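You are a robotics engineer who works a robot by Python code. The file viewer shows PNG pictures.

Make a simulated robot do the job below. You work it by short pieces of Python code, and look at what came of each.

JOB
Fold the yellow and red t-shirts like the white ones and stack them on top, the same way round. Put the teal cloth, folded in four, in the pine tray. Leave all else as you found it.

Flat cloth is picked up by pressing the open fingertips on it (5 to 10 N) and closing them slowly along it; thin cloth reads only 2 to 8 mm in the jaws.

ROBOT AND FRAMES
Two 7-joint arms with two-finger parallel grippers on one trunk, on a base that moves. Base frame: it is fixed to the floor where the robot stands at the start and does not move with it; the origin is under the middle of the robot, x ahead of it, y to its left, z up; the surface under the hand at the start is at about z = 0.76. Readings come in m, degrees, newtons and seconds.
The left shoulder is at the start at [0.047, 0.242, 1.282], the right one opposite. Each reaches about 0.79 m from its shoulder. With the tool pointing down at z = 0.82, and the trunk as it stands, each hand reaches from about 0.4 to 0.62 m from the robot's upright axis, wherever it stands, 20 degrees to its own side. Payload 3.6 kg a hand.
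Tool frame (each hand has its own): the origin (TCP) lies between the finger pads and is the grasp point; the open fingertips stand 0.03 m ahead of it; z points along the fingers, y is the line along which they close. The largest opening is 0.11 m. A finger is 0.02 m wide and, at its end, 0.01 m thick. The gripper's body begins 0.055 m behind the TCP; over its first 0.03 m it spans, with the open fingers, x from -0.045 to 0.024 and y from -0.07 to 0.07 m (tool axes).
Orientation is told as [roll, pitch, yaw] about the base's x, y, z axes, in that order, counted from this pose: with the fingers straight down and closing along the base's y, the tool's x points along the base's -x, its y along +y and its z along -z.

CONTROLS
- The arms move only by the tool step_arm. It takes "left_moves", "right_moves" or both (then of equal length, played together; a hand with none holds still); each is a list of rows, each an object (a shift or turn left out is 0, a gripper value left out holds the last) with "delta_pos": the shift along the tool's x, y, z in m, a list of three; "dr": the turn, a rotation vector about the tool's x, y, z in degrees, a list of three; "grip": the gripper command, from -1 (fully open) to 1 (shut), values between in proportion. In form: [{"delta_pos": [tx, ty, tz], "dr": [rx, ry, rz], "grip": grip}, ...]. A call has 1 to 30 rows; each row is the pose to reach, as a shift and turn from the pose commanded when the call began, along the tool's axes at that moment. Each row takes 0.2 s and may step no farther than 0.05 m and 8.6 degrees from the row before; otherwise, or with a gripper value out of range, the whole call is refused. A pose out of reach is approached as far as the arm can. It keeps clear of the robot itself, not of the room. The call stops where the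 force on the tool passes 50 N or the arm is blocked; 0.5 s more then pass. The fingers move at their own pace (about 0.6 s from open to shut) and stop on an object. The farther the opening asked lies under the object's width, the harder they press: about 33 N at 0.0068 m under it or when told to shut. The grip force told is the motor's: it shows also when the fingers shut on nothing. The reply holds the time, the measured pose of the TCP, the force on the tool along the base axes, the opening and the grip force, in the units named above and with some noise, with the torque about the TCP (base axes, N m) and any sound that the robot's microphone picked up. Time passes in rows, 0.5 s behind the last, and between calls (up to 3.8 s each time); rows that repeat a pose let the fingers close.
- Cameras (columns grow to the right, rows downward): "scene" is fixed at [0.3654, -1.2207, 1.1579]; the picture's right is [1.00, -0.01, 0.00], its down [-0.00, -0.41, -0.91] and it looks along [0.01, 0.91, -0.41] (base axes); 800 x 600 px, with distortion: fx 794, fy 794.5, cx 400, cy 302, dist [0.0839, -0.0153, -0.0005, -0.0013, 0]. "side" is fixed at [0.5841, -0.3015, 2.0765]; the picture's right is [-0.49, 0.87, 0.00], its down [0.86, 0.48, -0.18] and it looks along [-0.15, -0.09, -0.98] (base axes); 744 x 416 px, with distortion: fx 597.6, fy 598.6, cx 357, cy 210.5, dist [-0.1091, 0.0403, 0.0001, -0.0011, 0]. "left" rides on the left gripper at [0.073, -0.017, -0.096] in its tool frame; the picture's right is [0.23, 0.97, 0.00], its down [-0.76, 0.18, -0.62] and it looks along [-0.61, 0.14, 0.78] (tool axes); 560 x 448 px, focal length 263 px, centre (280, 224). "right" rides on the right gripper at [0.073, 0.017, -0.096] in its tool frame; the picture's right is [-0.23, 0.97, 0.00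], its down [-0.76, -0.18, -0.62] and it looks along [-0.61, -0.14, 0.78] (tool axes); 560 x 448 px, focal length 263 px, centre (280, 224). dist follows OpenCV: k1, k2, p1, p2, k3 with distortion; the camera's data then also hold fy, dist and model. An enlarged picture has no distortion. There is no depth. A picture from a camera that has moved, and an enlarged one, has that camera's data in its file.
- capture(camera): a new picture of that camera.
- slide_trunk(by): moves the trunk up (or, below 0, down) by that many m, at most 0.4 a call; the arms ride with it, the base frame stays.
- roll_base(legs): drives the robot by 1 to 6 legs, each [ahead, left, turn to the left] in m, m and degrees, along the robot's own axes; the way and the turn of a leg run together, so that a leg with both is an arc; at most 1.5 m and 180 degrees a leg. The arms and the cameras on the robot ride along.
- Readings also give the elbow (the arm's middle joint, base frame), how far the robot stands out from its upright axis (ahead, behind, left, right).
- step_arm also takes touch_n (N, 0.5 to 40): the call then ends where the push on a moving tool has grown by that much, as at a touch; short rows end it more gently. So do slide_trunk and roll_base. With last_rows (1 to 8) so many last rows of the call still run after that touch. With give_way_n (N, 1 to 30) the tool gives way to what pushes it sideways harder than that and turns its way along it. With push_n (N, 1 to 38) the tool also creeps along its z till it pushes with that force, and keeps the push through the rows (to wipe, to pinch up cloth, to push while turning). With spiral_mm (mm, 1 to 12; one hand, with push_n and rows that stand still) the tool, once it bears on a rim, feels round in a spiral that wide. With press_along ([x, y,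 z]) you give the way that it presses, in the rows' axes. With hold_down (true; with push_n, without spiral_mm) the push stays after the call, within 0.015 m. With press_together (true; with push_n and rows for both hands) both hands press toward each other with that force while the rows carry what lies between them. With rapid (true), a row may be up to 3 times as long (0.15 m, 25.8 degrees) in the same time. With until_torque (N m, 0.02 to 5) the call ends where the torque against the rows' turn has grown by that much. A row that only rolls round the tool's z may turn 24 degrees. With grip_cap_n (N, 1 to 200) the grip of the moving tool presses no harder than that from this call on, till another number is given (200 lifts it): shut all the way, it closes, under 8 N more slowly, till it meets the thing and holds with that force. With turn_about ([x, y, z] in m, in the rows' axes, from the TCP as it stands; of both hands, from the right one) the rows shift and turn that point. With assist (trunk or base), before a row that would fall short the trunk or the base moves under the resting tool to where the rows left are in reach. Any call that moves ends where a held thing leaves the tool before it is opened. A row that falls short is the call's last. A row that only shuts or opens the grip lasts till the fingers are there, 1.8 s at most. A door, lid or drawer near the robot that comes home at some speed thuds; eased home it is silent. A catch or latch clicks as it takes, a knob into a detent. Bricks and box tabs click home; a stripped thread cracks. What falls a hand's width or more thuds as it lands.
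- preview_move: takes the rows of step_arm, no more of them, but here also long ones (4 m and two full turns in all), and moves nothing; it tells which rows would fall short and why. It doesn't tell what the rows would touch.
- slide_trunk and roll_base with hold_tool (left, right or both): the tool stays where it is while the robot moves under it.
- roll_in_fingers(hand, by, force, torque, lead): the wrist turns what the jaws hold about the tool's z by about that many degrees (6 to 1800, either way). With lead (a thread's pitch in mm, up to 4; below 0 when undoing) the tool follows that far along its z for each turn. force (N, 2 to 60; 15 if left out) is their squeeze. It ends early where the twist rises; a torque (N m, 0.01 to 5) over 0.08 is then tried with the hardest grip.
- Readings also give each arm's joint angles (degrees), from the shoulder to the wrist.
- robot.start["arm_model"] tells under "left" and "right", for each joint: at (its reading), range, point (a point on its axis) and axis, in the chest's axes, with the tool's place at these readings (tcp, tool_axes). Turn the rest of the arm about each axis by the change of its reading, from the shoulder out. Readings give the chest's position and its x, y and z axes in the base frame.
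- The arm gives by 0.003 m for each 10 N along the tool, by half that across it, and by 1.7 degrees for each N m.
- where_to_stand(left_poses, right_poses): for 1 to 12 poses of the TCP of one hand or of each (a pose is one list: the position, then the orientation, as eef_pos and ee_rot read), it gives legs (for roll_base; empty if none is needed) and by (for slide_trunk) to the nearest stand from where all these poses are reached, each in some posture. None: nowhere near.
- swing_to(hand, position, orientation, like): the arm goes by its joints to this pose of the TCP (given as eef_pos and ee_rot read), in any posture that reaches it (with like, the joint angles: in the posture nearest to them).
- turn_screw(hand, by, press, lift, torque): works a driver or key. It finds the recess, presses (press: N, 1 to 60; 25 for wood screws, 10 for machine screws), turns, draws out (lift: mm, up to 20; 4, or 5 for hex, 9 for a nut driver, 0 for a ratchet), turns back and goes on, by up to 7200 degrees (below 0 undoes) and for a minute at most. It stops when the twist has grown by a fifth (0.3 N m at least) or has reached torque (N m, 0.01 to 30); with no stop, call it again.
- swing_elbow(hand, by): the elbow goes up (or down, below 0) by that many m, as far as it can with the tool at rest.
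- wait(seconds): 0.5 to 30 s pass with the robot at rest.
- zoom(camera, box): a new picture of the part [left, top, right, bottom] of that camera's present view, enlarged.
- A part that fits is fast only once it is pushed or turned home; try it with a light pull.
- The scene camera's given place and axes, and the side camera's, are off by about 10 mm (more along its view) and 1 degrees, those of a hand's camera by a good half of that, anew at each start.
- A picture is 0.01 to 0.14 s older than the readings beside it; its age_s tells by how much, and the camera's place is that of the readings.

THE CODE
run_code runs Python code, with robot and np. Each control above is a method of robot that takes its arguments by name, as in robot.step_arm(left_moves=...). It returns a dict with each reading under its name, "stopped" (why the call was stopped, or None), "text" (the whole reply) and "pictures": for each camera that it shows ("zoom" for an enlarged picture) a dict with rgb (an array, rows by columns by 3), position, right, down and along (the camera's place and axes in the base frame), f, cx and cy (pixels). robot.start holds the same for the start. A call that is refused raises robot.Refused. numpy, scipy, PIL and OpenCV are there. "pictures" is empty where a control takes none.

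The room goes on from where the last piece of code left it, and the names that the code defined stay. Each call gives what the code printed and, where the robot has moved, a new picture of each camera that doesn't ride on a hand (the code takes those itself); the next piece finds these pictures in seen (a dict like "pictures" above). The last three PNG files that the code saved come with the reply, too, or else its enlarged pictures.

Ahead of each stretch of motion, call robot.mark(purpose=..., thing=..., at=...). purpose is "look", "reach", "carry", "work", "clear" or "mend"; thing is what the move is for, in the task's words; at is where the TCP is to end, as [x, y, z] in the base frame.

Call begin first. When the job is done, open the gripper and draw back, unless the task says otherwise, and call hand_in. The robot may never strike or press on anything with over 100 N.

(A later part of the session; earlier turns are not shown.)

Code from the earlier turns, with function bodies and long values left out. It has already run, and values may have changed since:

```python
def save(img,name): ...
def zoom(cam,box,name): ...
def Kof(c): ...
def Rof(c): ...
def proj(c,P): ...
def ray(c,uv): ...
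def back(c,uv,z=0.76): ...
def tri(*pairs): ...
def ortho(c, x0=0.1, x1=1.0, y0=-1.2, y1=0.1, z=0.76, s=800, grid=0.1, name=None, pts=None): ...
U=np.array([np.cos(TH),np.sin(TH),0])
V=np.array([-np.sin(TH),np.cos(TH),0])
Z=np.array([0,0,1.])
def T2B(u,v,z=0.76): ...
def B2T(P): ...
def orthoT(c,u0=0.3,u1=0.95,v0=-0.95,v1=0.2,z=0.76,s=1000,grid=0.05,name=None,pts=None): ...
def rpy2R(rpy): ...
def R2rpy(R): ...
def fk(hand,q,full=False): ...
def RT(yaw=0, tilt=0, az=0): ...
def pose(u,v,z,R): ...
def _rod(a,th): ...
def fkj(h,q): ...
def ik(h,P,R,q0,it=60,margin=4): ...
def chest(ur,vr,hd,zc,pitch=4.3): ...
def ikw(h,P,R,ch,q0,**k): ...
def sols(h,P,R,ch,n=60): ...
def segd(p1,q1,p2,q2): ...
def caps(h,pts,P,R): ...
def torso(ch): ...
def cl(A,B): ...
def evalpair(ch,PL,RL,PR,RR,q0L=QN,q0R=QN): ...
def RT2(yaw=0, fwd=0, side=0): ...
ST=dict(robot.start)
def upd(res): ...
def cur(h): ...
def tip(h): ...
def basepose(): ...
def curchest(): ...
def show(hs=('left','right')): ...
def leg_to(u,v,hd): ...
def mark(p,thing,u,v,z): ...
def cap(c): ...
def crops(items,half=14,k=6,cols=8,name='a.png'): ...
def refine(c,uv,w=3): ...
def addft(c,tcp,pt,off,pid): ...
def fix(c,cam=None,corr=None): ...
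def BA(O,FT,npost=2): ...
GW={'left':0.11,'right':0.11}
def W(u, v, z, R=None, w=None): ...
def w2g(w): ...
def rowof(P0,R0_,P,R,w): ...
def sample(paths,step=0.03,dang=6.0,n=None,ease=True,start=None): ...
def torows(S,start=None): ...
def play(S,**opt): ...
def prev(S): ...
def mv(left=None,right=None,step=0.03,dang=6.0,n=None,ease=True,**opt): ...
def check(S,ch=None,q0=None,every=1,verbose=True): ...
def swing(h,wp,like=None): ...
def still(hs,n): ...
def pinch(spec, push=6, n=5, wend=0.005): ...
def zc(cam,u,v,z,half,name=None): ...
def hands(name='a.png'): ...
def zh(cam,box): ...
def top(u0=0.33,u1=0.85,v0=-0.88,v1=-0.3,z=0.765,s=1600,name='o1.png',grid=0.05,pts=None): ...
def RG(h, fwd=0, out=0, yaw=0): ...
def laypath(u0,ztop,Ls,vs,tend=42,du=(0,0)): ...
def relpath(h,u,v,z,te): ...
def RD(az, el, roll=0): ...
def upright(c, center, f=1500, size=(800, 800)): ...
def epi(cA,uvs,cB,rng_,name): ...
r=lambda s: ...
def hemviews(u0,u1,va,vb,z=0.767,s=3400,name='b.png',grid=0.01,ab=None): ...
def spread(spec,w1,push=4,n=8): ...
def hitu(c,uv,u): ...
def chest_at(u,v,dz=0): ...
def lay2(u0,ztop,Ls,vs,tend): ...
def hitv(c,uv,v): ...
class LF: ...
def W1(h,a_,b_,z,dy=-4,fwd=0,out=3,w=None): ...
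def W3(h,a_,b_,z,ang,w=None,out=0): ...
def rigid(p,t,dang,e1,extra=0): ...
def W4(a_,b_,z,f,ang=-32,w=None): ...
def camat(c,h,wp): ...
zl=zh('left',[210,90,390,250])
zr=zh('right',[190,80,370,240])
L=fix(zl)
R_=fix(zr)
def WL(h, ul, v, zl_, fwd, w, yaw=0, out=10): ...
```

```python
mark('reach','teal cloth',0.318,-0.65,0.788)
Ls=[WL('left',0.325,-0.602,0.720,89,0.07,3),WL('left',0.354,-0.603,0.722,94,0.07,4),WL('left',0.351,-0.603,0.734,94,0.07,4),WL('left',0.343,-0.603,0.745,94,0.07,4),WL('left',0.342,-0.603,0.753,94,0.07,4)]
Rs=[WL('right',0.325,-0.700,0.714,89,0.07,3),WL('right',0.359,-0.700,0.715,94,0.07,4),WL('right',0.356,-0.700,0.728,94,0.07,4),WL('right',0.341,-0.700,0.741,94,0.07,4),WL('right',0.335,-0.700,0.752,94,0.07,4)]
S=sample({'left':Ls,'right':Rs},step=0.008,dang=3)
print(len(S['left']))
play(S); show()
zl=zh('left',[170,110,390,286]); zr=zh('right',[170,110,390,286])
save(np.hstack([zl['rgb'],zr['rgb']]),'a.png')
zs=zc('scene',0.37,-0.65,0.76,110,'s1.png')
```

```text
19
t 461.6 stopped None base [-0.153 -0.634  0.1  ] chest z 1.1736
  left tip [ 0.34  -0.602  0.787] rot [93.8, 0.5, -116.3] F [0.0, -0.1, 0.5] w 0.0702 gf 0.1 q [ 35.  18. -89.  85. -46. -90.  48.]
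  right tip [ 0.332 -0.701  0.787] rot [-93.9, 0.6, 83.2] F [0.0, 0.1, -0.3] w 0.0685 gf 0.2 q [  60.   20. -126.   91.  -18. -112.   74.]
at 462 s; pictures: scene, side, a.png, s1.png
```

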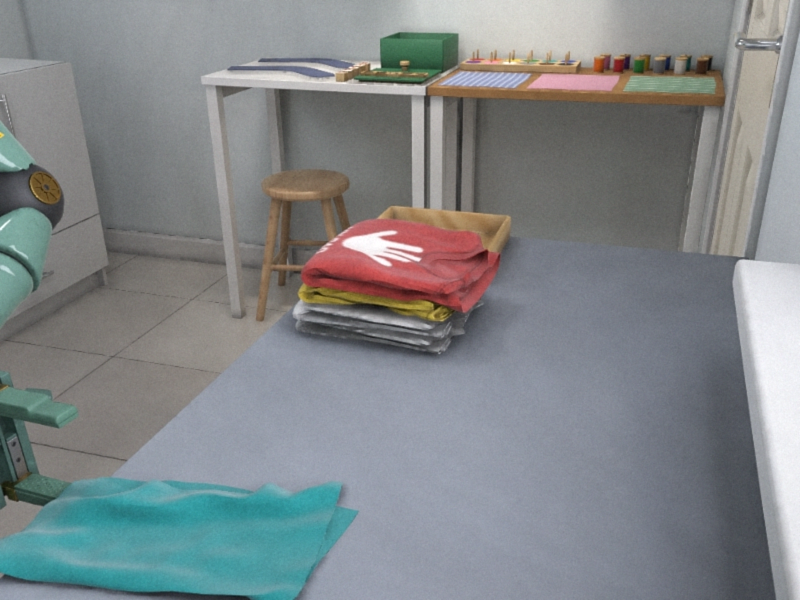

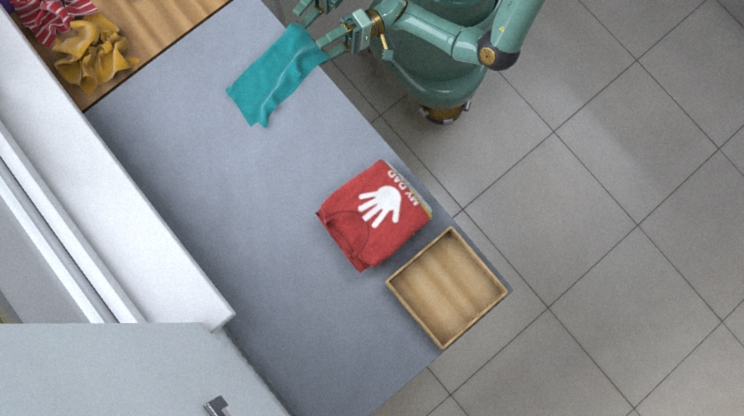

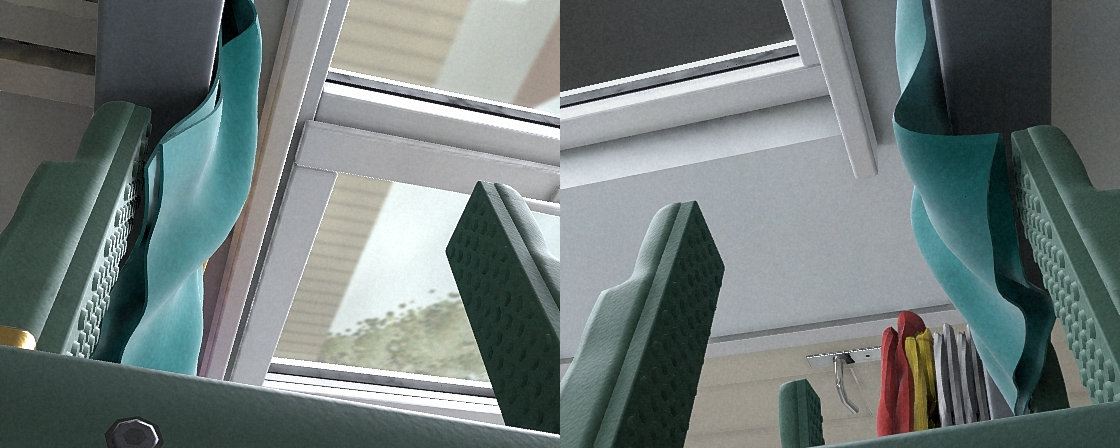

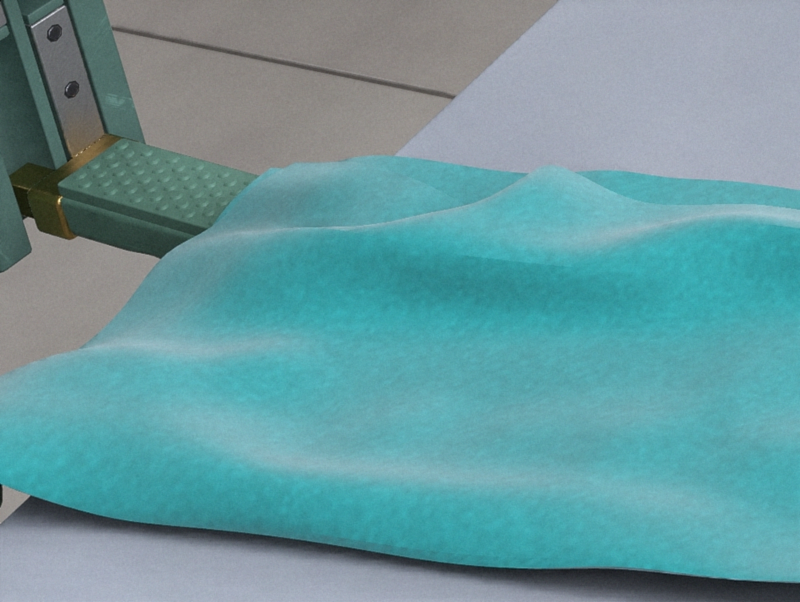

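```python
zl=zh('left',[195,130,305,218]); zr=zh('right',[280,130,390,218])
save(np.hstack([zl['rgb'],zr['rgb']]),'a.png')
top(0.28,0.46,-0.76,-0.54,z=0.76,s=3600,name='o1.png',grid=0.02)
L=fix(zl);R_=fix(zr)
```

```text
at 462 s; pictures: a.png, o1.png
```

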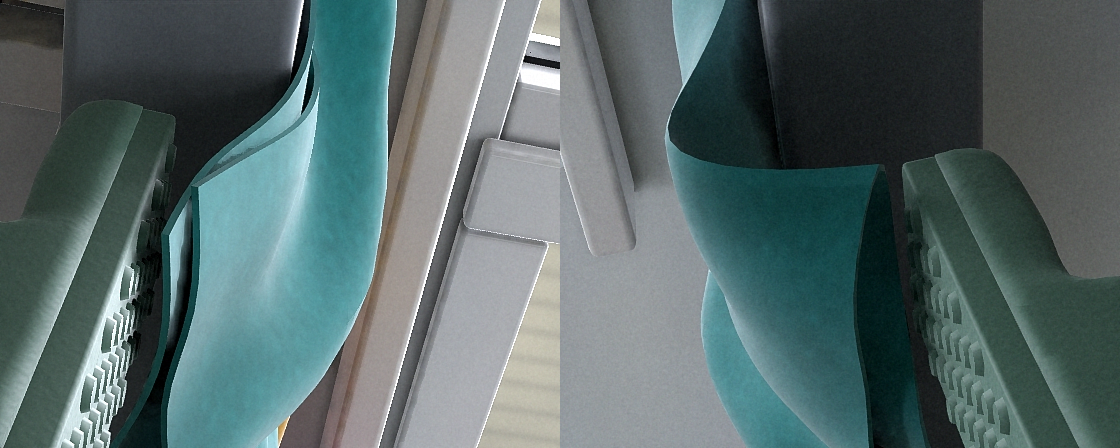

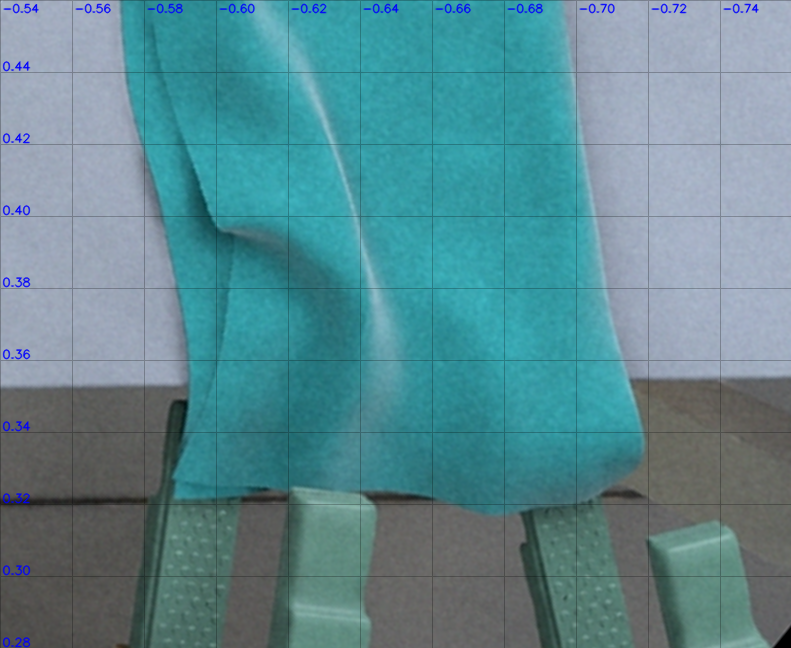

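```python
for p in [(318,165),(260,170),(200,170),(140,160),(108,135),(130,80),(165,10),(343,168),(375,153)]:
    print('R',p,hitv(R_,p,-0.713),hitv(R_,p,-0.717))
for p in [(163,236),(193,186),(240,140),(290,90),(175,115),(142,106)]:
    print('L',p,hitv(L,p,-0.592))
for h in('left','right'):
    P,R=cur(h); y=R[:,1]*np.sign(R[2,1]); w=ST[h+'_width']
    for sx in(-1,1):
        print(h,np.round(B2T(P+0.03*R[:,2]-y*w/2+sx*0.01*R[:,0]),4),np.round(proj(L if h=='left' else R_,P+0.03*R[:,2]-y*w/2+sx*0.01*R[:,0])))
zs=zc('scene',0.35,-0.69,0.76,70,'s1.png')
```

```text
R (318, 165) [ 0.335 -0.713  0.754] [ 0.33  -0.717  0.755]
R (260, 170) [ 0.335 -0.713  0.76 ] [ 0.331 -0.717  0.76 ]
R (200, 170) [ 0.337 -0.713  0.766] [ 0.332 -0.717  0.766]
R (140, 160) [ 0.34  -0.713  0.772] [ 0.335 -0.717  0.772]
R (108, 135) [ 0.345 -0.713  0.775] [ 0.34  -0.717  0.775]
R (130, 80) [ 0.354 -0.713  0.772] [ 0.349 -0.717  0.772]
R (165, 10) [ 0.366 -0.713  0.768] [ 0.36  -0.717  0.768]
R (343, 168) [ 0.334 -0.713  0.752] [ 0.329 -0.717  0.752]
R (375, 153) [ 0.335 -0.713  0.749] [ 0.33  -0.717  0.749]
L (163, 236) [ 0.322 -0.592  0.753]
L (193, 186) [ 0.331 -0.592  0.755]
L (240, 140) [ 0.34  -0.592  0.759]
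L (290, 90) [ 0.352 -0.592  0.764]
L (175, 115) [ 0.343 -0.592  0.752]
L (142, 106) [ 0.344 -0.592  0.749]
left [ 0.341 -0.612  0.752] [[151. 285.]]
left [ 0.343 -0.592  0.752] [[171. 116.]]
right [ 0.332 -0.691  0.753] [[343. 329.]]
right [ 0.337 -0.71   0.753] [[330. 169.]]
at 462 s; pictures: s1.png
```

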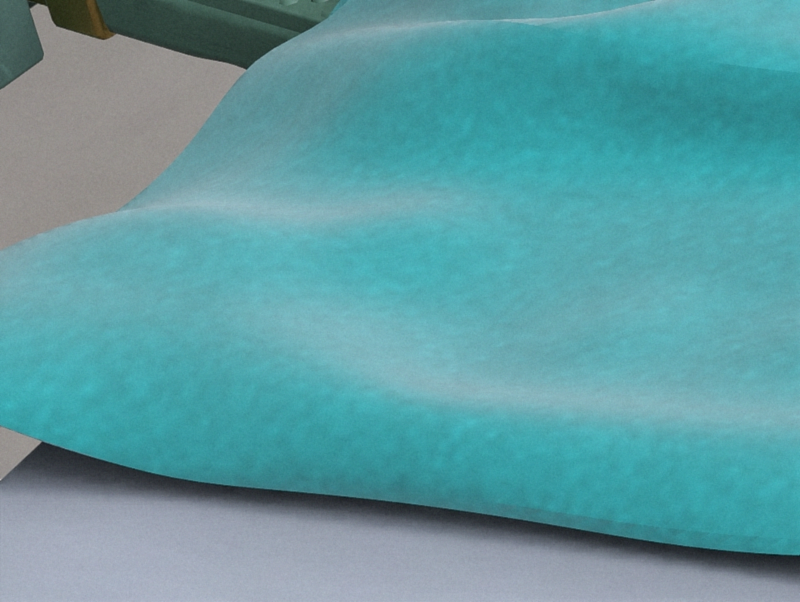

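```python
mark('reach','teal cloth',0.313,-0.65,0.80)
Ls=[WL('left',0.341,-0.603,0.757,94,0.07,4),WL('left',0.341,-0.603,0.763,95,0.07,4),WL('left',0.346,-0.603,0.767,96,0.07,4),WL('left',0.350,-0.603,0.769,96,0.07,4)]
Rs=[WL('right',0.323,-0.701,0.758,96,0.07,4),WL('right',0.319,-0.701,0.771,99,0.07,4),WL('right',0.329,-0.701,0.777,101,0.07,4),WL('right',0.341,-0.701,0.776,101,0.07,4)]
S=sample({'left':Ls,'right':Rs},step=0.005,dang=2)
print(len(S['left']),check(S,verbose=False))
play(S); show()
zl=zh('left',[195,130,305,218]); zr=zh('right',[280,130,390,218])
save(np.hstack([zl['rgb'],zr['rgb']]),'a.png')
top(0.28,0.46,-0.76,-0.54,z=0.77,s=3600,name='o1.png',grid=0.02)
L=fix(zl);R_=fix(zr)
```

```text
13 {'e': 0.0, 'arm': 0.042, 'tor': 0.087, 'sill': 0.487}
t 464.4 stopped None base [-0.153 -0.634  0.   ] chest z 1.1736
  left tip [ 0.345 -0.603  0.804] rot [95.8, 1.3, -116.3] F [-1.9, 0.5, 1.0] w 0.0701 gf 0.2 q [ 36.  18. -88.  87. -46. -90.  46.]
  right tip [ 0.334 -0.701  0.81 ] rot [-100.8, 2.2, 83.5] F [-0.1, 0.3, 0.3] w 0.0685 gf 0.1 q [  60.   21. -125.   90.  -22. -115.   74.]
at 464 s; pictures: scene, side, a.png, o1.png
```

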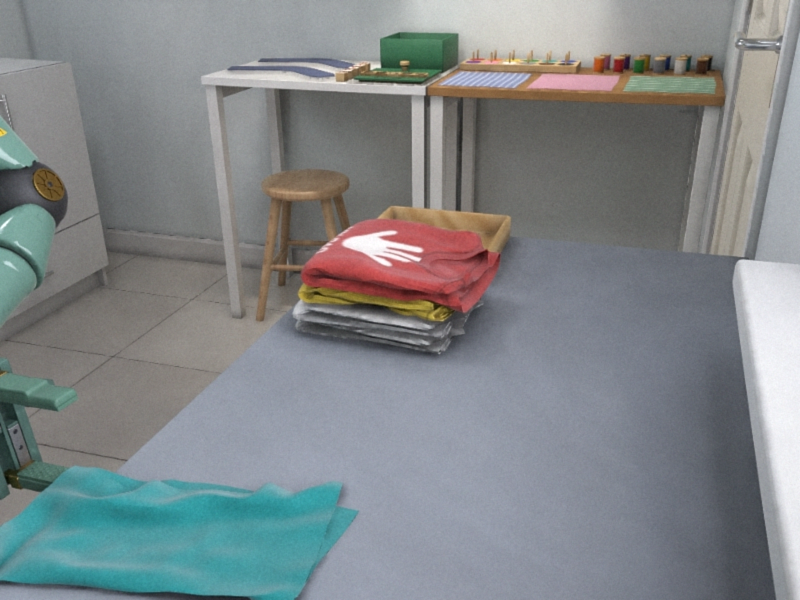

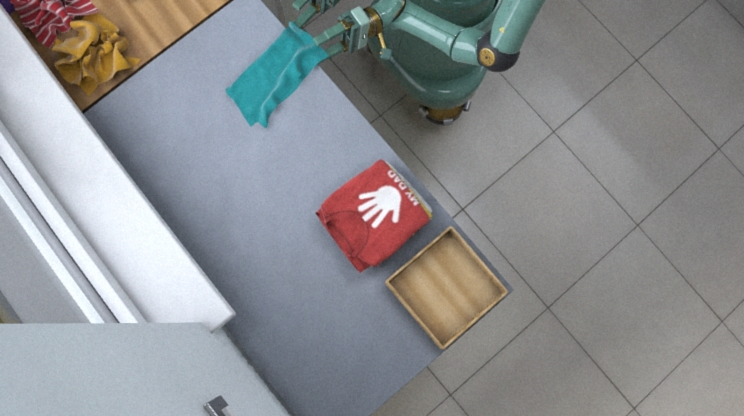

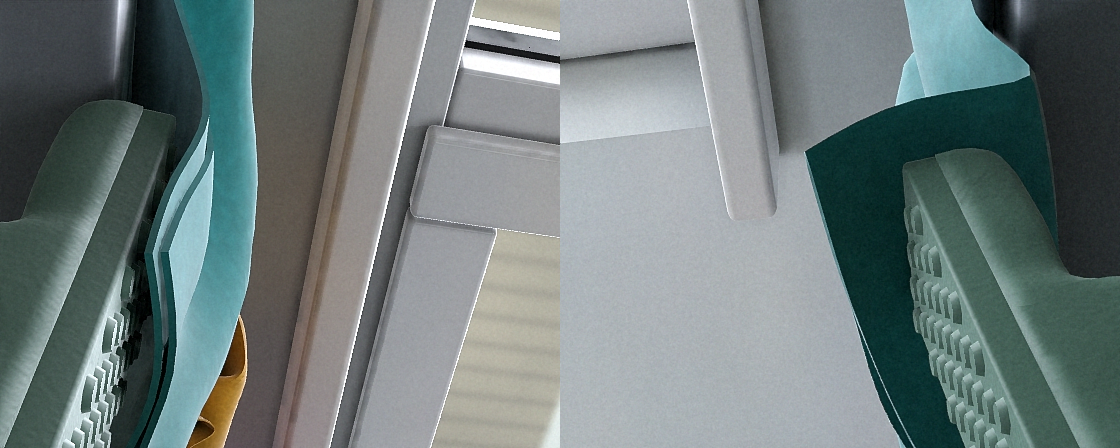

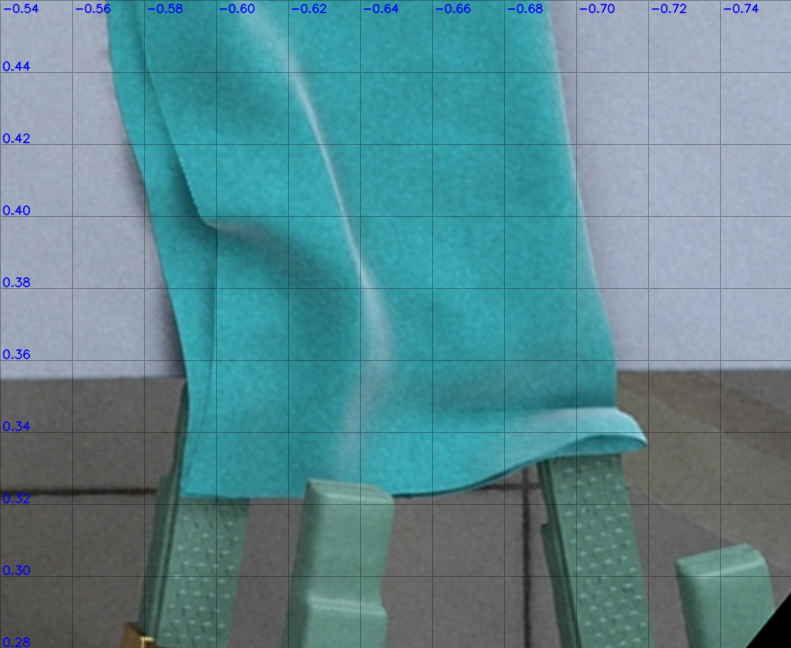

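```python
mark('mend','teal cloth',0.308,-0.701,0.792)
Ls=[WL('left',0.349,-0.603,0.768,96,0.07,4),WL('left',0.348,-0.603,0.767,96,0.07,4)]
Rs=[WL('right',0.335,-0.701,0.768,99,0.07,4),WL('right',0.338,-0.701,0.759,97,0.07,4)]
S=sample({'left':Ls,'right':Rs},step=0.005,dang=2)
play(S); show()
zl=zh('left',[195,130,305,218]); zr=zh('right',[280,130,390,218])
save(np.hstack([zl['rgb'],zr['rgb']]),'a.png')
top(0.28,0.46,-0.76,-0.54,z=0.765,s=3600,name='o1.png',grid=0.02)
L=fix(zl);R_=fix(zr)
```

```text
t 465.9 stopped None base [-0.153 -0.634  0.   ] chest z 1.1731
  left tip [ 0.345 -0.603  0.802] rot [96.0, 0.8, -115.8] F [-1.1, 0.5, 0.6] w 0.0701 gf 0.0 q [ 35.  18. -88.  86. -47. -90.  47.]
  right tip [ 0.334 -0.701  0.793] rot [-97.3, 1.0, 83.8] F [-0.1, 0.1, 0.3] w 0.0685 gf 0.1 q [  60.   20. -126.   90.  -20. -113.   76.]
at 466 s; pictures: scene, side, a.png, o1.png
```

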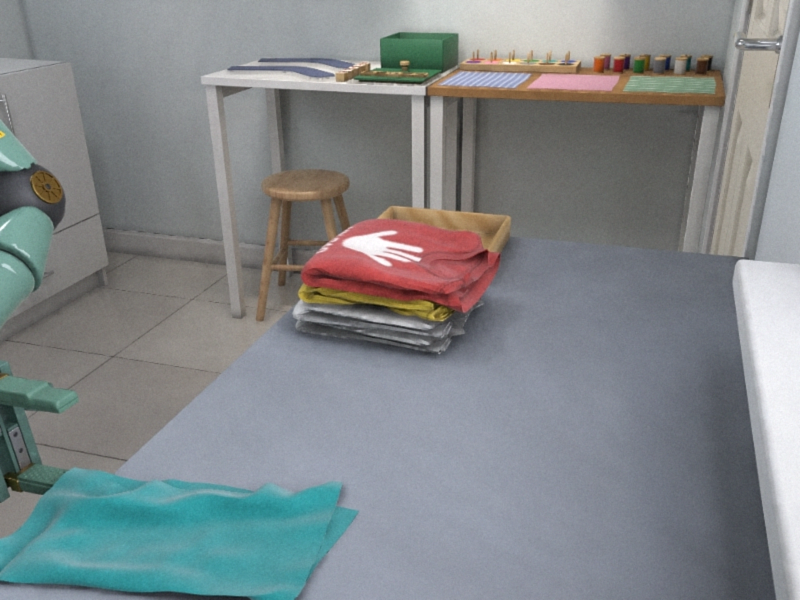

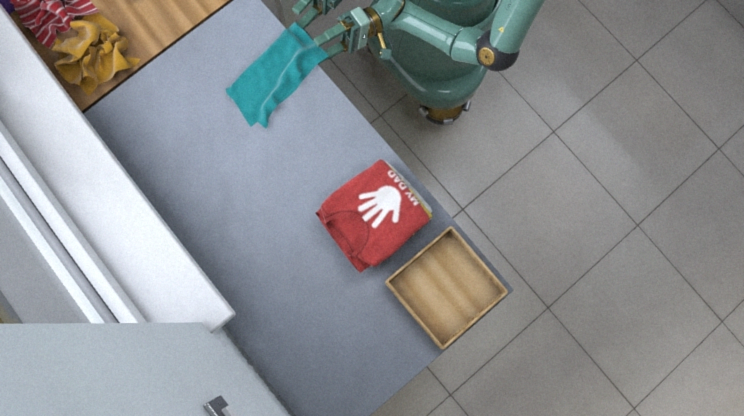

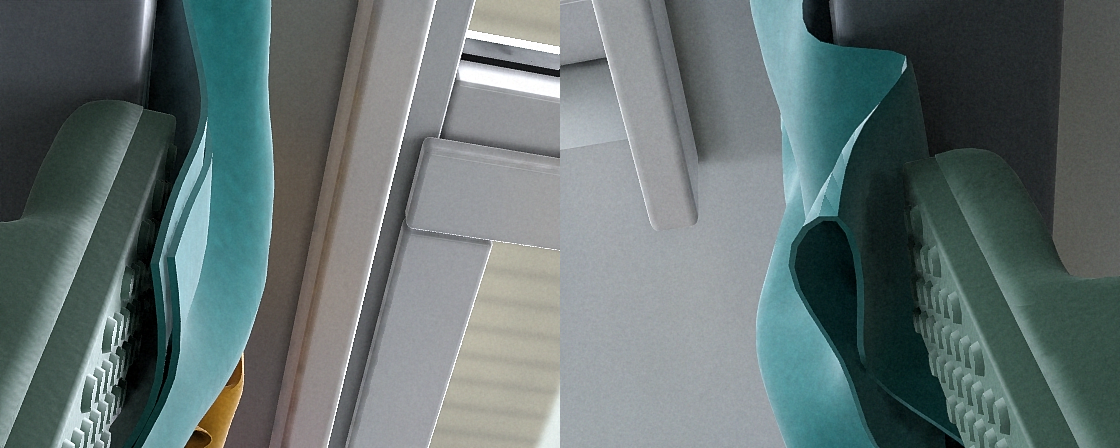

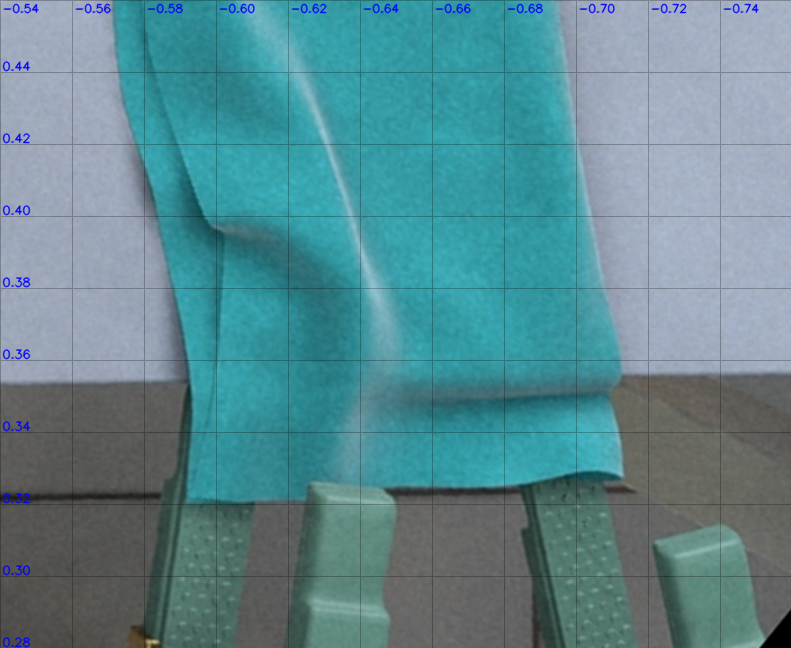

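```python
mark('reach','teal cloth',0.316,-0.652,0.762)
ws=[0.062,0.053,0.044,0.035,0.026,0.018,0.012,0.0,0.0,0.0]
kw={}
for h in('left','right'):
    P0,R0_=cur(h); rows=[]
    for i,w in enumerate(ws):
        f=min(1,(i+1)/5)
        wv=max(w,0.004)
        if h=='left': P,R,_=WL('left',0.348,-0.603,0.767,96,wv,4)
        else:
            zz=0.759-0.008*min(1,(i+1)/2)+0.006*max(0,min(1,(i-4)/3))
            P,R,_=WL('right',0.338+0.006*f,-0.701,zz,97,wv,4)
        rows.append(rowof(P0,R0_,P,R,w))
    kw[h+'_moves']=rows; GW[h]=0.0
upd(robot.step_arm(**kw)); show()
zl=zh('left',[200,110,400,270]); zr=zh('right',[160,110,360,270])
save(np.hstack([zl['rgb'],zr['rgb']]),'a.png')
top(0.28,0.46,-0.76,-0.54,z=0.765,s=3600,name='o1.png',grid=0.02)
```

```text
t 468.0 stopped None base [-0.153 -0.634  0.1  ] chest z 1.1731
  left tip [ 0.348 -0.603  0.769] rot [95.9, 1.1, -116.3] F [-0.4, 0.1, 0.1] w 0.0022 gf 33.2 q [ 34.  15. -88.  77. -50. -89.  53.]
  right tip [ 0.344 -0.701  0.759] rot [-96.6, 1.0, 83.9] F [-0.2, 0.1, 0.2] w 0.0024 gf 4.8 q [  57.   17. -126.   80.  -22. -109.   79.]
at 468 s; pictures: scene, side, a.png, o1.png
```

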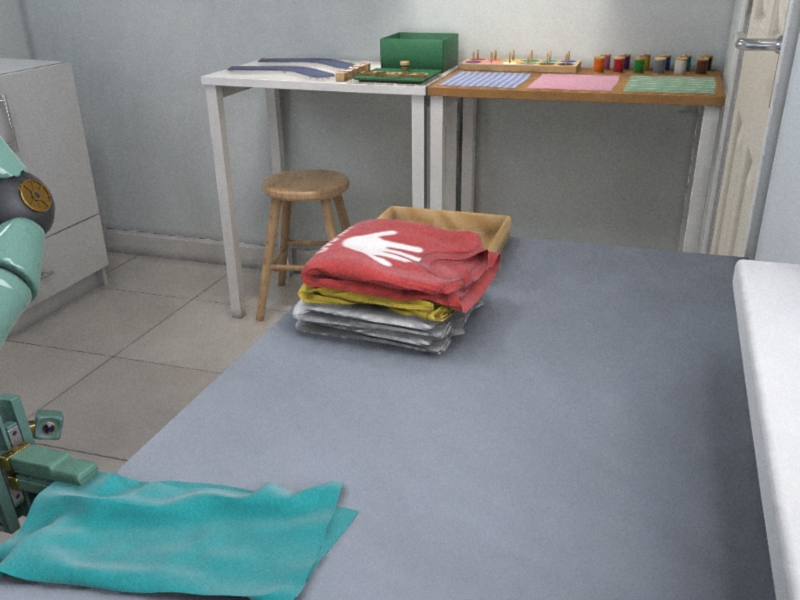

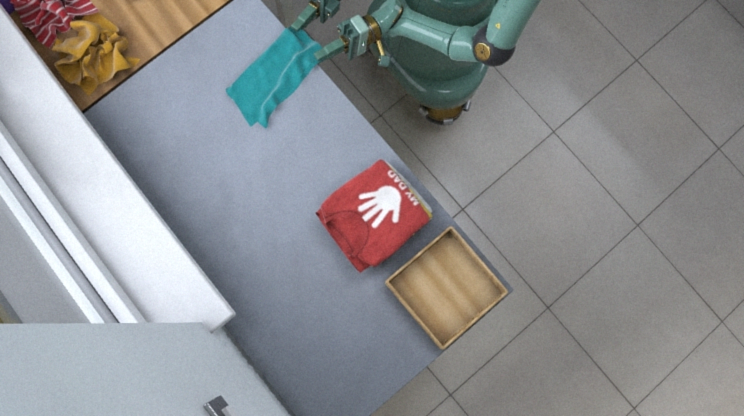

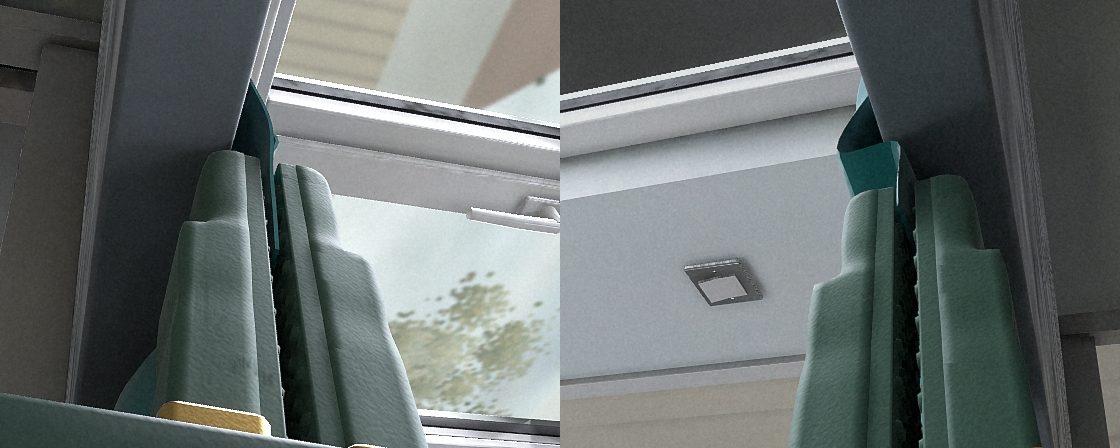

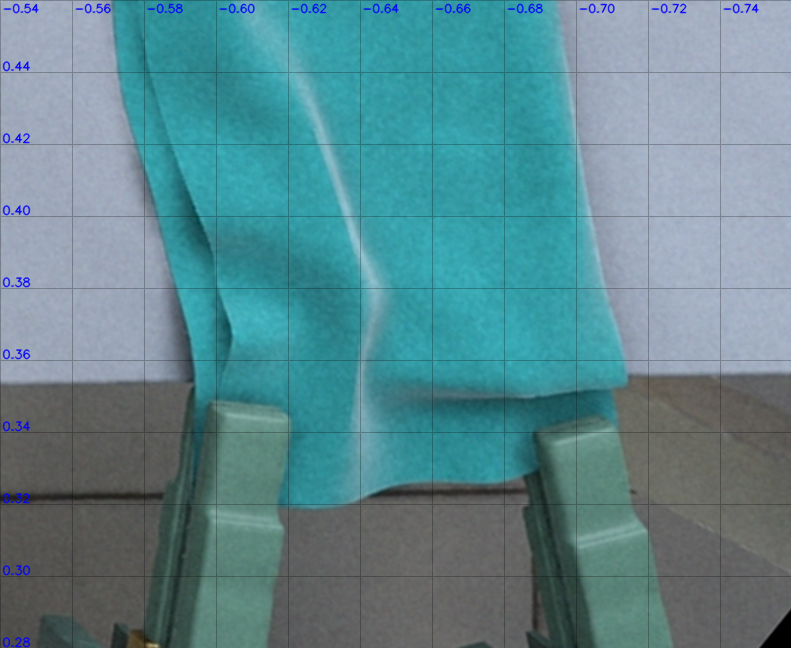

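```python
img=top(0.32,0.62,-0.17,0.13,z=0.795,s=2600,name='o1.png',grid=0.02)
zs=zc('scene',0.46,0.0,0.79,90,'s1.png')
```

```text
at 468 s; pictures: o1.png, s1.png
```

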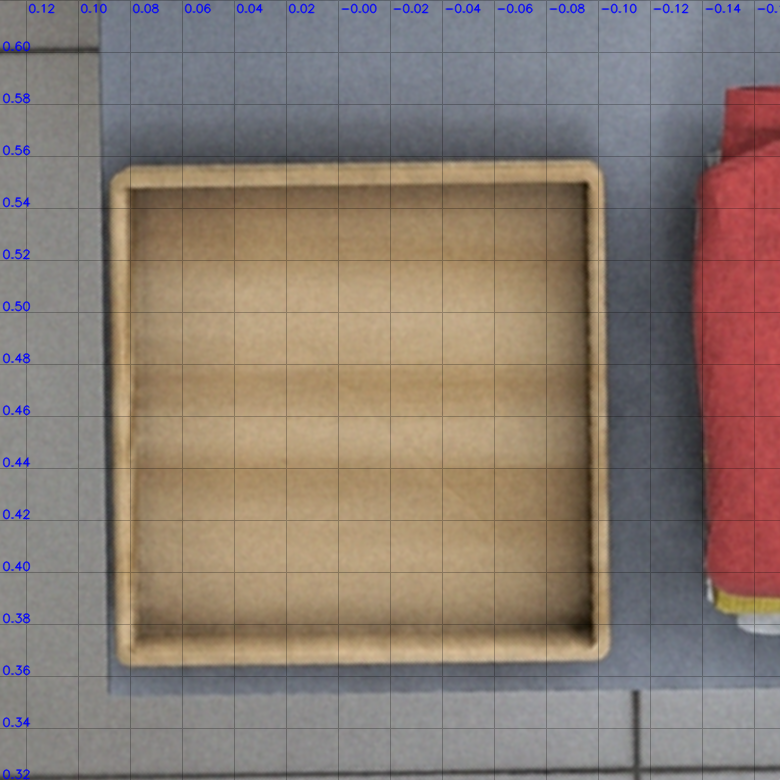

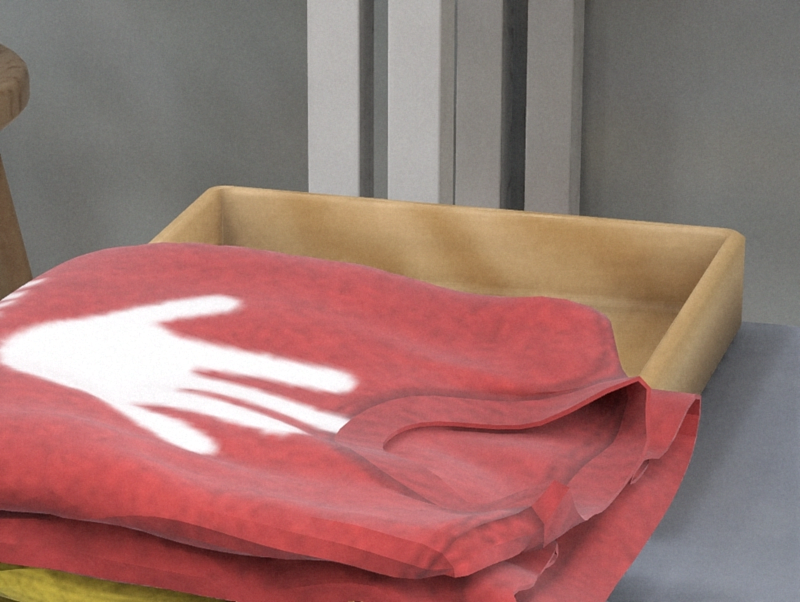

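```python
VC=-0.009; HS=0.0495; DG=0.015
def pair(u,z,fwd,vc=VC,w=None,dirfwd=None,out=10,hs=None):
    # left fingertip at (u,z); the right one holds DG nearer to the cloth's end
    hs=HS if hs is None else hs
    a=np.radians(fwd if dirfwd is None else dirfwd); d=np.array([np.sin(a),-np.cos(a)])
    return W(u,vc+hs,z,RG('left',fwd,out),w),W(u-DG*d[0],vc-hs,z-DG*d[1],RG('right',fwd,out),w)
def PP(lst,**k):
    ps=[pair(*x,**k) for x in lst]; return {'left':[p[0] for p in ps],'right':[p[1] for p in ps]}
lay=[(0.39,1.03,10),(0.41,0.995,5),(0.46,0.945,0),(0.525,0.875,5),(0.48,0.845,25),(0.45,0.805,38),(0.436,0.785,40),(0.39,0.83,40)]
for bu in (-0.02,0.02,0.06):
  for dz in (0,0.06,0.12):
    p=PP(lay); st={h:p[h][0] for h in p}
    ch=chest_at(bu,VC,dz)
    # go there from the present posture, shifted with the base
    b=basepose(); du=bu-b[0]; dv=VC-b[1]
    s0={h:(cur(h)[0]+du*U+dv*V+dz*Z,cur(h)[1]) for h in p}
    S=sample(p,step=0.03,start=s0)
    print(bu,dz,check(S,ch=ch,verbose=False))
```

```text
-0.02 0 {'e': 0.112, 'arm': 0.027, 'tor': -0.016, 'sill': 0.33}
-0.02 0.06 {'e': 0.08, 'arm': 0.044, 'tor': -0.03, 'sill': 0.33}
-0.02 0.12 {'e': 0.047, 'arm': 0.044, 'tor': -0.032, 'sill': 0.33}
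0.02 0 {'e': 0.128, 'arm': -0.021, 'tor': -0.043, 'sill': 0.33}
0.02 0.06 {'e': 0.084, 'arm': 0.001, 'tor': -0.049, 'sill': 0.33}
0.02 0.12 {'e': 0.05, 'arm': 0.038, 'tor': -0.055, 'sill': 0.33}
0.06 0 {'e': 0.139, 'arm': -0.07, 'tor': -0.08, 'sill': 0.33}
0.06 0.06 {'e': 0.1, 'arm': -0.048, 'tor': -0.074, 'sill': 0.33}
0.06 0.12 {'e': 0.059, 'arm': -0.011, 'tor': -0.075, 'sill': 0.33}
at 468 s; pictures: none, as the robot has not moved
```

```python
def test(lay,bu,dz,verbose=False):
    p=PP(lay); ch=chest_at(bu,VC,dz); b=basepose(); du=bu-b[0]; dv=VC-b[1]
    s0={h:(cur(h)[0]+du*U+dv*V+dz*Z,cur(h)[1]) for h in p}
    # approach (not scored), then the lay-down
    S0_=sample({h:p[h][:1] for h in p},step=0.03,start=s0)
    q={h:np.array(ST[h+'_joint angles'],float) for h in p}
    for i in range(len(S0_['left'])):
        for h in p: q[h],e,_=ikw(h,*S0_[h][i][:2],ch,q[h])
    S=sample({h:p[h][1:] for h in p},step=0.03,start={h:p[h][0] for h in p})
    return check(S,ch=ch,q0=q,verbose=verbose)
for fw in (25,40,55):
  lay=[(0.385,1.03,fw),(0.405,0.995,fw),(0.455,0.945,fw),(0.52,0.875,min(fw,40)),(0.48,0.845,min(fw,40)),(0.45,0.805,40),(0.436,0.785,40),(0.39,0.83,40)]
  for bu in (-0.12,-0.07,-0.02):
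    for dz in (0,0.08,0.16):
        print(fw,bu,dz,test(lay,bu,dz))
```

```text
25 -0.12 0 {'e': 0.0, 'arm': 0.045, 'tor': 0.103, 'sill': 0.371}
25 -0.12 0.08 {'e': 0.0, 'arm': 0.045, 'tor': 0.113, 'sill': 0.371}
25 -0.12 0.16 {'e': 0.0, 'arm': 0.045, 'tor': 0.127, 'sill': 0.371}
25 -0.07 0 {'e': 0.06, 'arm': 0.045, 'tor': 0.018, 'sill': 0.371}
25 -0.07 0.08 {'e': 0.0, 'arm': 0.045, 'tor': 0.08, 'sill': 0.371}
25 -0.07 0.16 {'e': 0.0, 'arm': 0.045, 'tor': 0.098, 'sill': 0.371}
25 -0.02 0 {'e': 0.07, 'arm': 0.045, 'tor': -0.016, 'sill': 0.371}
25 -0.02 0.08 {'e': 0.026, 'arm': 0.045, 'tor': -0.032, 'sill': 0.371}
25 -0.02 0.16 {'e': 0.0, 'arm': 0.045, 'tor': 0.052, 'sill': 0.371}
40 -0.12 0 {'e': 0.0, 'arm': 0.045, 'tor': 0.084, 'sill': 0.376}
40 -0.12 0.08 {'e': 0.0, 'arm': 0.045, 'tor': 0.087, 'sill': 0.376}
40 -0.12 0.16 {'e': 0.0, 'arm': 0.045, 'tor': 0.109, 'sill': 0.376}
40 -0.07 0 {'e': 0.018, 'arm': 0.045, 'tor': 0.011, 'sill': 0.376}
40 -0.07 0.08 {'e': 0.0, 'arm': 0.045, 'tor': 0.038, 'sill': 0.376}
40 -0.07 0.16 {'e': 0.0, 'arm': 0.045, 'tor': 0.064, 'sill': 0.376}
40 -0.02 0 {'e': 0.036, 'arm': 0.043, 'tor': -0.015, 'sill': 0.376}
40 -0.02 0.08 {'e': 0.015, 'arm': 0.045, 'tor': -0.001, 'sill': 0.376}
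40 -0.02 0.16 {'e': 0.0, 'arm': 0.045, 'tor': 0.018, 'sill': 0.376}
55 -0.12 0 {'e': 0.0, 'arm': 0.045, 'tor': 0.043, 'sill': 0.376}
55 -0.12 0.08 {'e': 0.0, 'arm': 0.045, 'tor': 0.059, 'sill': 0.376}
55 -0.12 0.16 {'e': 0.0, 'arm': 0.045, 'tor': 0.08, 'sill': 0.376}
55 -0.07 0 {'e': 0.013, 'arm': 0.045, 'tor': 0.001, 'sill': 0.376}
55 -0.07 0.08 {'e': 0.0, 'arm': 0.045, 'tor': 0.013, 'sill': 0.376}
55 -0.07 0.16 {'e': 0.0, 'arm': 0.045, 'tor': 0.034, 'sill': 0.376}
55 -0.02 0 {'e': 0.041, 'arm': -0.01, 'tor': -0.041, 'sill': 0.376}
55 -0.02 0.08 {'e': 0.029, 'arm': 0.022, 'tor': -0.02, 'sill': 0.376}
55 -0.02 0.16 {'e': 0.0, 'arm': 0.045, 'tor': -0.012, 'sill': 0.376}
at 468 s; pictures: none, as the robot has not moved
```

```python
lay=[(0.385,1.03,25),(0.405,0.995,25),(0.455,0.945,25),(0.52,0.875,25),(0.48,0.845,30),(0.45,0.805,38),(0.436,0.785,40),(0.39,0.83,40)]
print(test(lay,-0.14,0))
lst=[(0.346,0.80,85),(0.343,0.87,62),(0.338,0.95,42),(0.33,1.04,25)]
p=PP(lst,vc=-0.652)
# first waypoint: let the right hand only take up its kink
p['right'][0]=W(0.338,-0.7012,0.797,RG('right',85,10,2)); p['left'][0]=W(0.346,-0.6028,0.80,RG('left',85,10,2))
S=sample(p,step=0.02,dang=5)
c=check(S,verbose=False); print(len(S['left']),c)
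if c['e']<0.003 and c['arm']>0.02 and c['tor']>0.02:
    mark('carry','teal cloth',0.317,-0.652,1.067)
    play(S); show()
    hands('h0.png')
    zs=zc('scene',0.34,-0.65,0.93,230,'s1.png')
```

```text
{'e': 0.0, 'arm': 0.045, 'tor': 0.113, 'sill': 0.371}
21 {'e': 0.0, 'arm': 0.044, 'tor': 0.066, 'sill': 0.485}
t 472.8 stopped None base [-0.153 -0.634  0.   ] chest z 1.173
  left tip [ 0.329 -0.602  1.04 ] rot [25.5, -9.1, -114.5] F [-0.4, -0.1, -0.2] w 0.0022 gf 32.8 q [  79.   18.  -55.  118.  114. -144.   44.]
  right tip [ 0.324 -0.7    1.053] rot [-25.5, -8.7, 73.9] F [0.2, -0.3, -0.1] w 0.0024 gf 4.8 q [ 110.   33.  -85.  121.  109. -101.   28.]
at 473 s; pictures: scene, side, h0.png, s1.png
```

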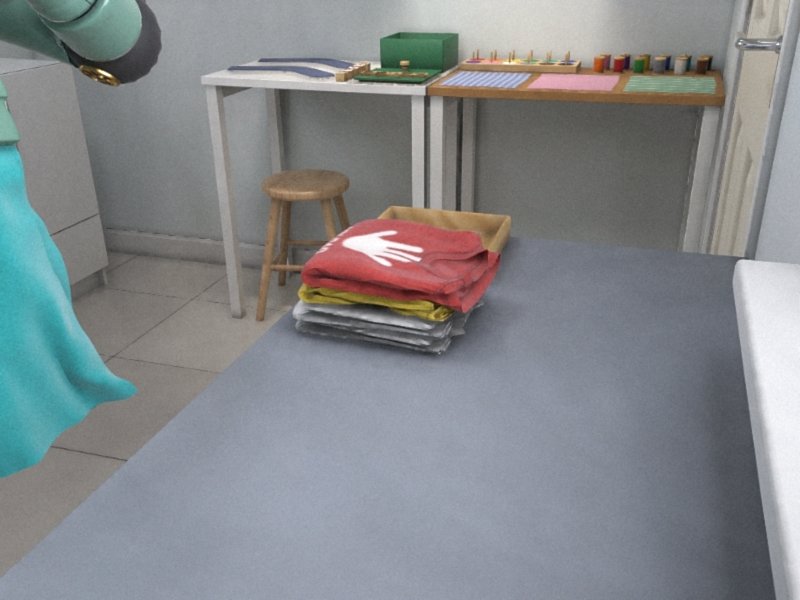

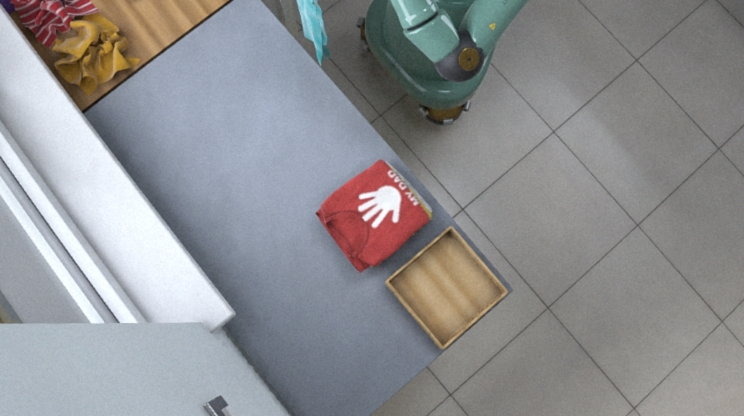

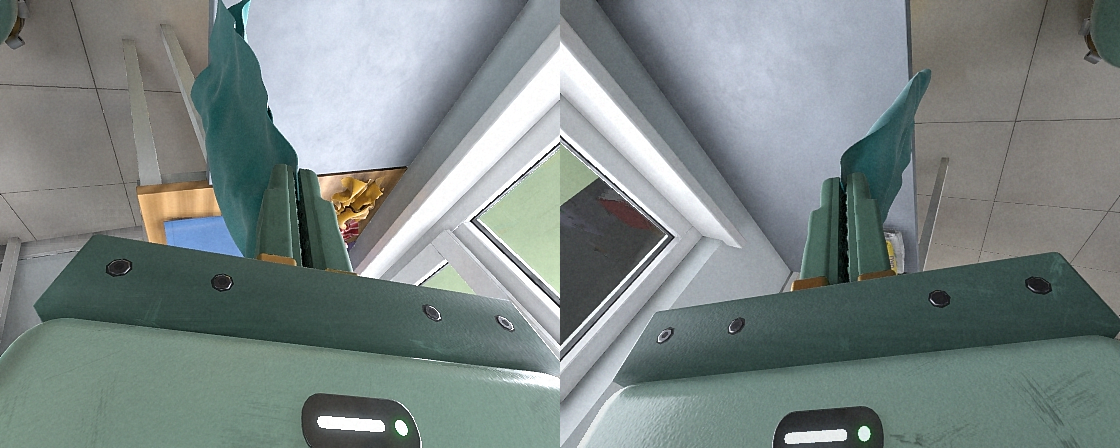

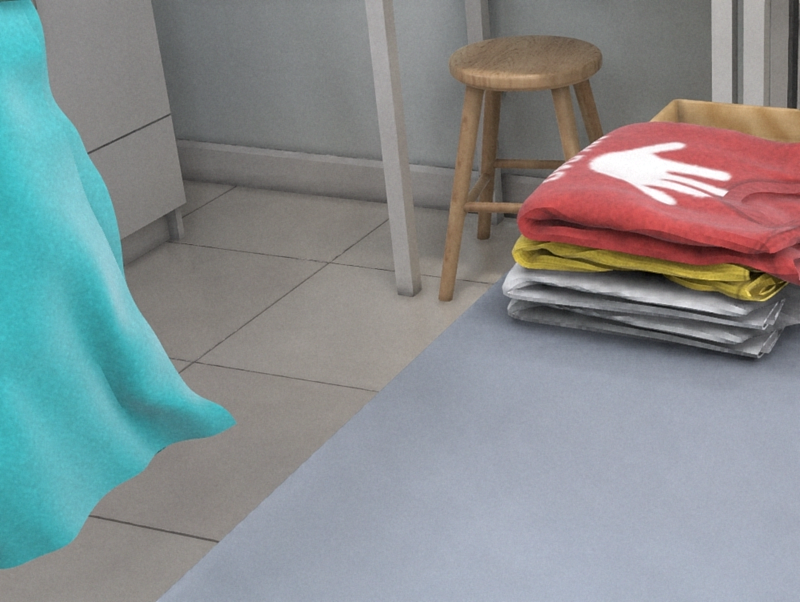

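```python
zl=zh('left',[110,0,410,240]); zr=zh('right',[190,30,440,230])
save(np.hstack([zl['rgb'],zr['rgb']]),'a.png')
zt=zh('side',[250,0,390,78]); save(zt['rgb'],'o1.png')
zs=zh('scene',[0,120,480,480]); save(zs['rgb'],'s1.png')
```

```text
at 473 s; pictures: a.png, o1.png, s1.png
```

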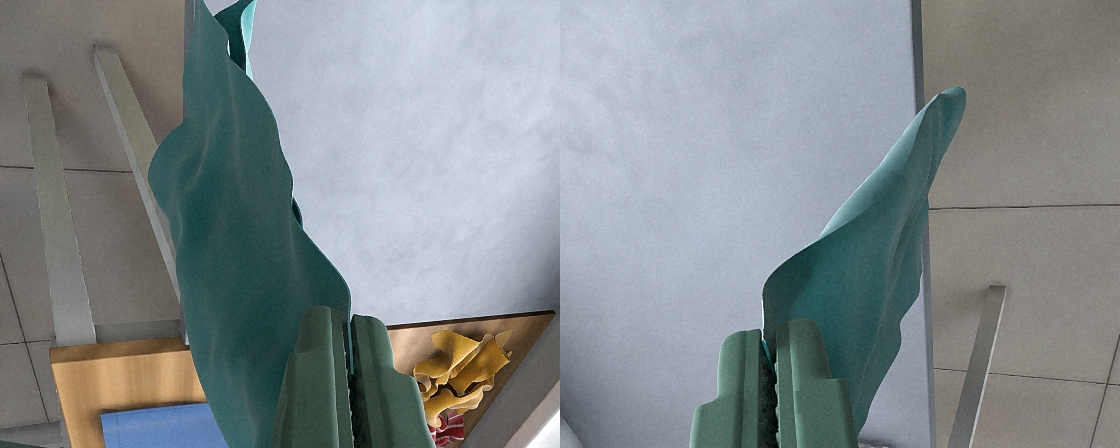

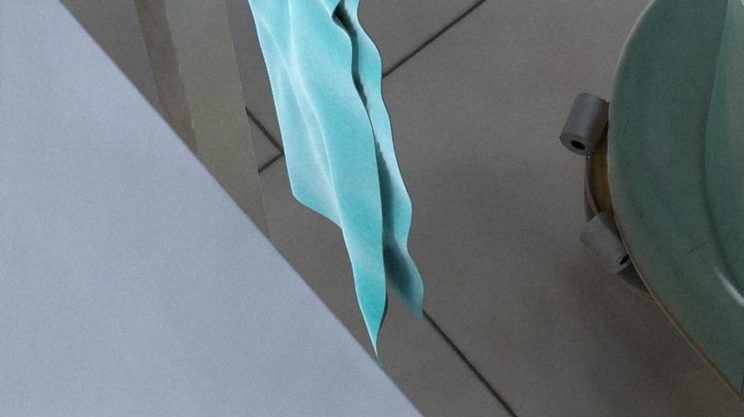

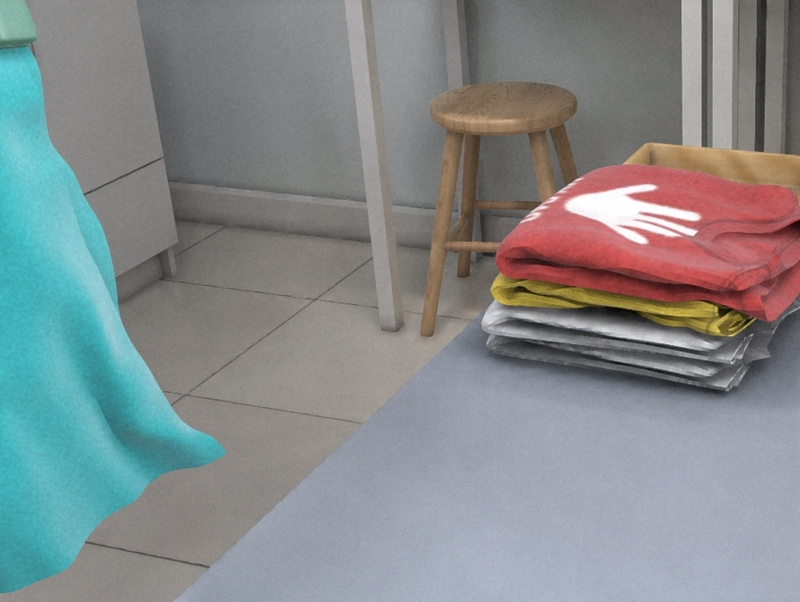

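```python
Sd=fix(zt); Sc=fix(zs); L=fix(zl); R_=fix(zr)
def T_(*pairs):
    P,e=tri(*[(c,np.array(p,float)) for c,p in pairs]); return np.round(B2T(P),4),e
print('top corner',T_((Sd,(380,366)),(Sc,(227,451))))
print('fold corner',T_((Sd,(296,197)),(R_,(400,88))))
print('fold corner',T_((Sd,(296,197)),(Sc,(0,594))))
for z in(0.81,0.82,0.83): print('bottom corner',z,np.round(B2T(back(Sd,(422,320),z)),4),np.round(proj(L,back(Sd,(422,320),z))))
print(np.round(proj(L,T2B(*T_((Sd,(380,366)),(Sc,(227,451)))[0]))))
```

```text
top corner (array([ 0.369, -0.555,  0.827]), [array([-1.2,  2.9]), array([-2.8, -0.7])])
fold corner (array([ 0.332, -0.659,  0.778]), [array([10.1, -2.2]), array([-7.5, -3.5])])
fold corner (array([ 0.333, -0.658,  0.802]), [array([  5.6, -23.4]), array([24.6,  4.2])])
bottom corner 0.81 [ 0.336 -0.567  0.81 ] [[184. -17.]]
bottom corner 0.82 [ 0.339 -0.563  0.82 ] [[194. -21.]]
bottom corner 0.83 [ 0.341 -0.559  0.83 ] [[205. -25.]]
[[259. -26.]]
at 473 s; pictures: none, as the robot has not moved
```

```python
print(test(lay,-0.162,0))
mark('carry','teal cloth',0.31,-0.009,1.067)
upd(robot.roll_base(legs=[leg_to(-0.160,0.008,0)])); show()
hands('h0.png')
zt=zc('side',0.36,0.0,0.9,90,'o1.png')
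zs=zc('scene',0.38,0.0,0.92,160,'s1.png')
```

```text
{'e': 0.0, 'arm': 0.045, 'tor': 0.142, 'sill': 0.371}
t 477.3 stopped None base [-0.159  0.012  0.2  ] chest z 1.173
  left tip [0.322 0.043 1.04 ] rot [25.5, -9.0, -114.4] F [0.1, -0.3, 0.6] w 0.0022 gf 32.9 q [  79.   18.  -55.  118.  114. -144.   44.]
  right tip [ 0.316 -0.055  1.053] rot [-25.5, -8.8, 74.0] F [-0.1, 0.0, 0.3] w 0.0024 gf 4.6 q [ 110.   33.  -85.  121.  109. -101.   28.]
at 478 s; pictures: scene, side, h0.png, o1.png, s1.png
```

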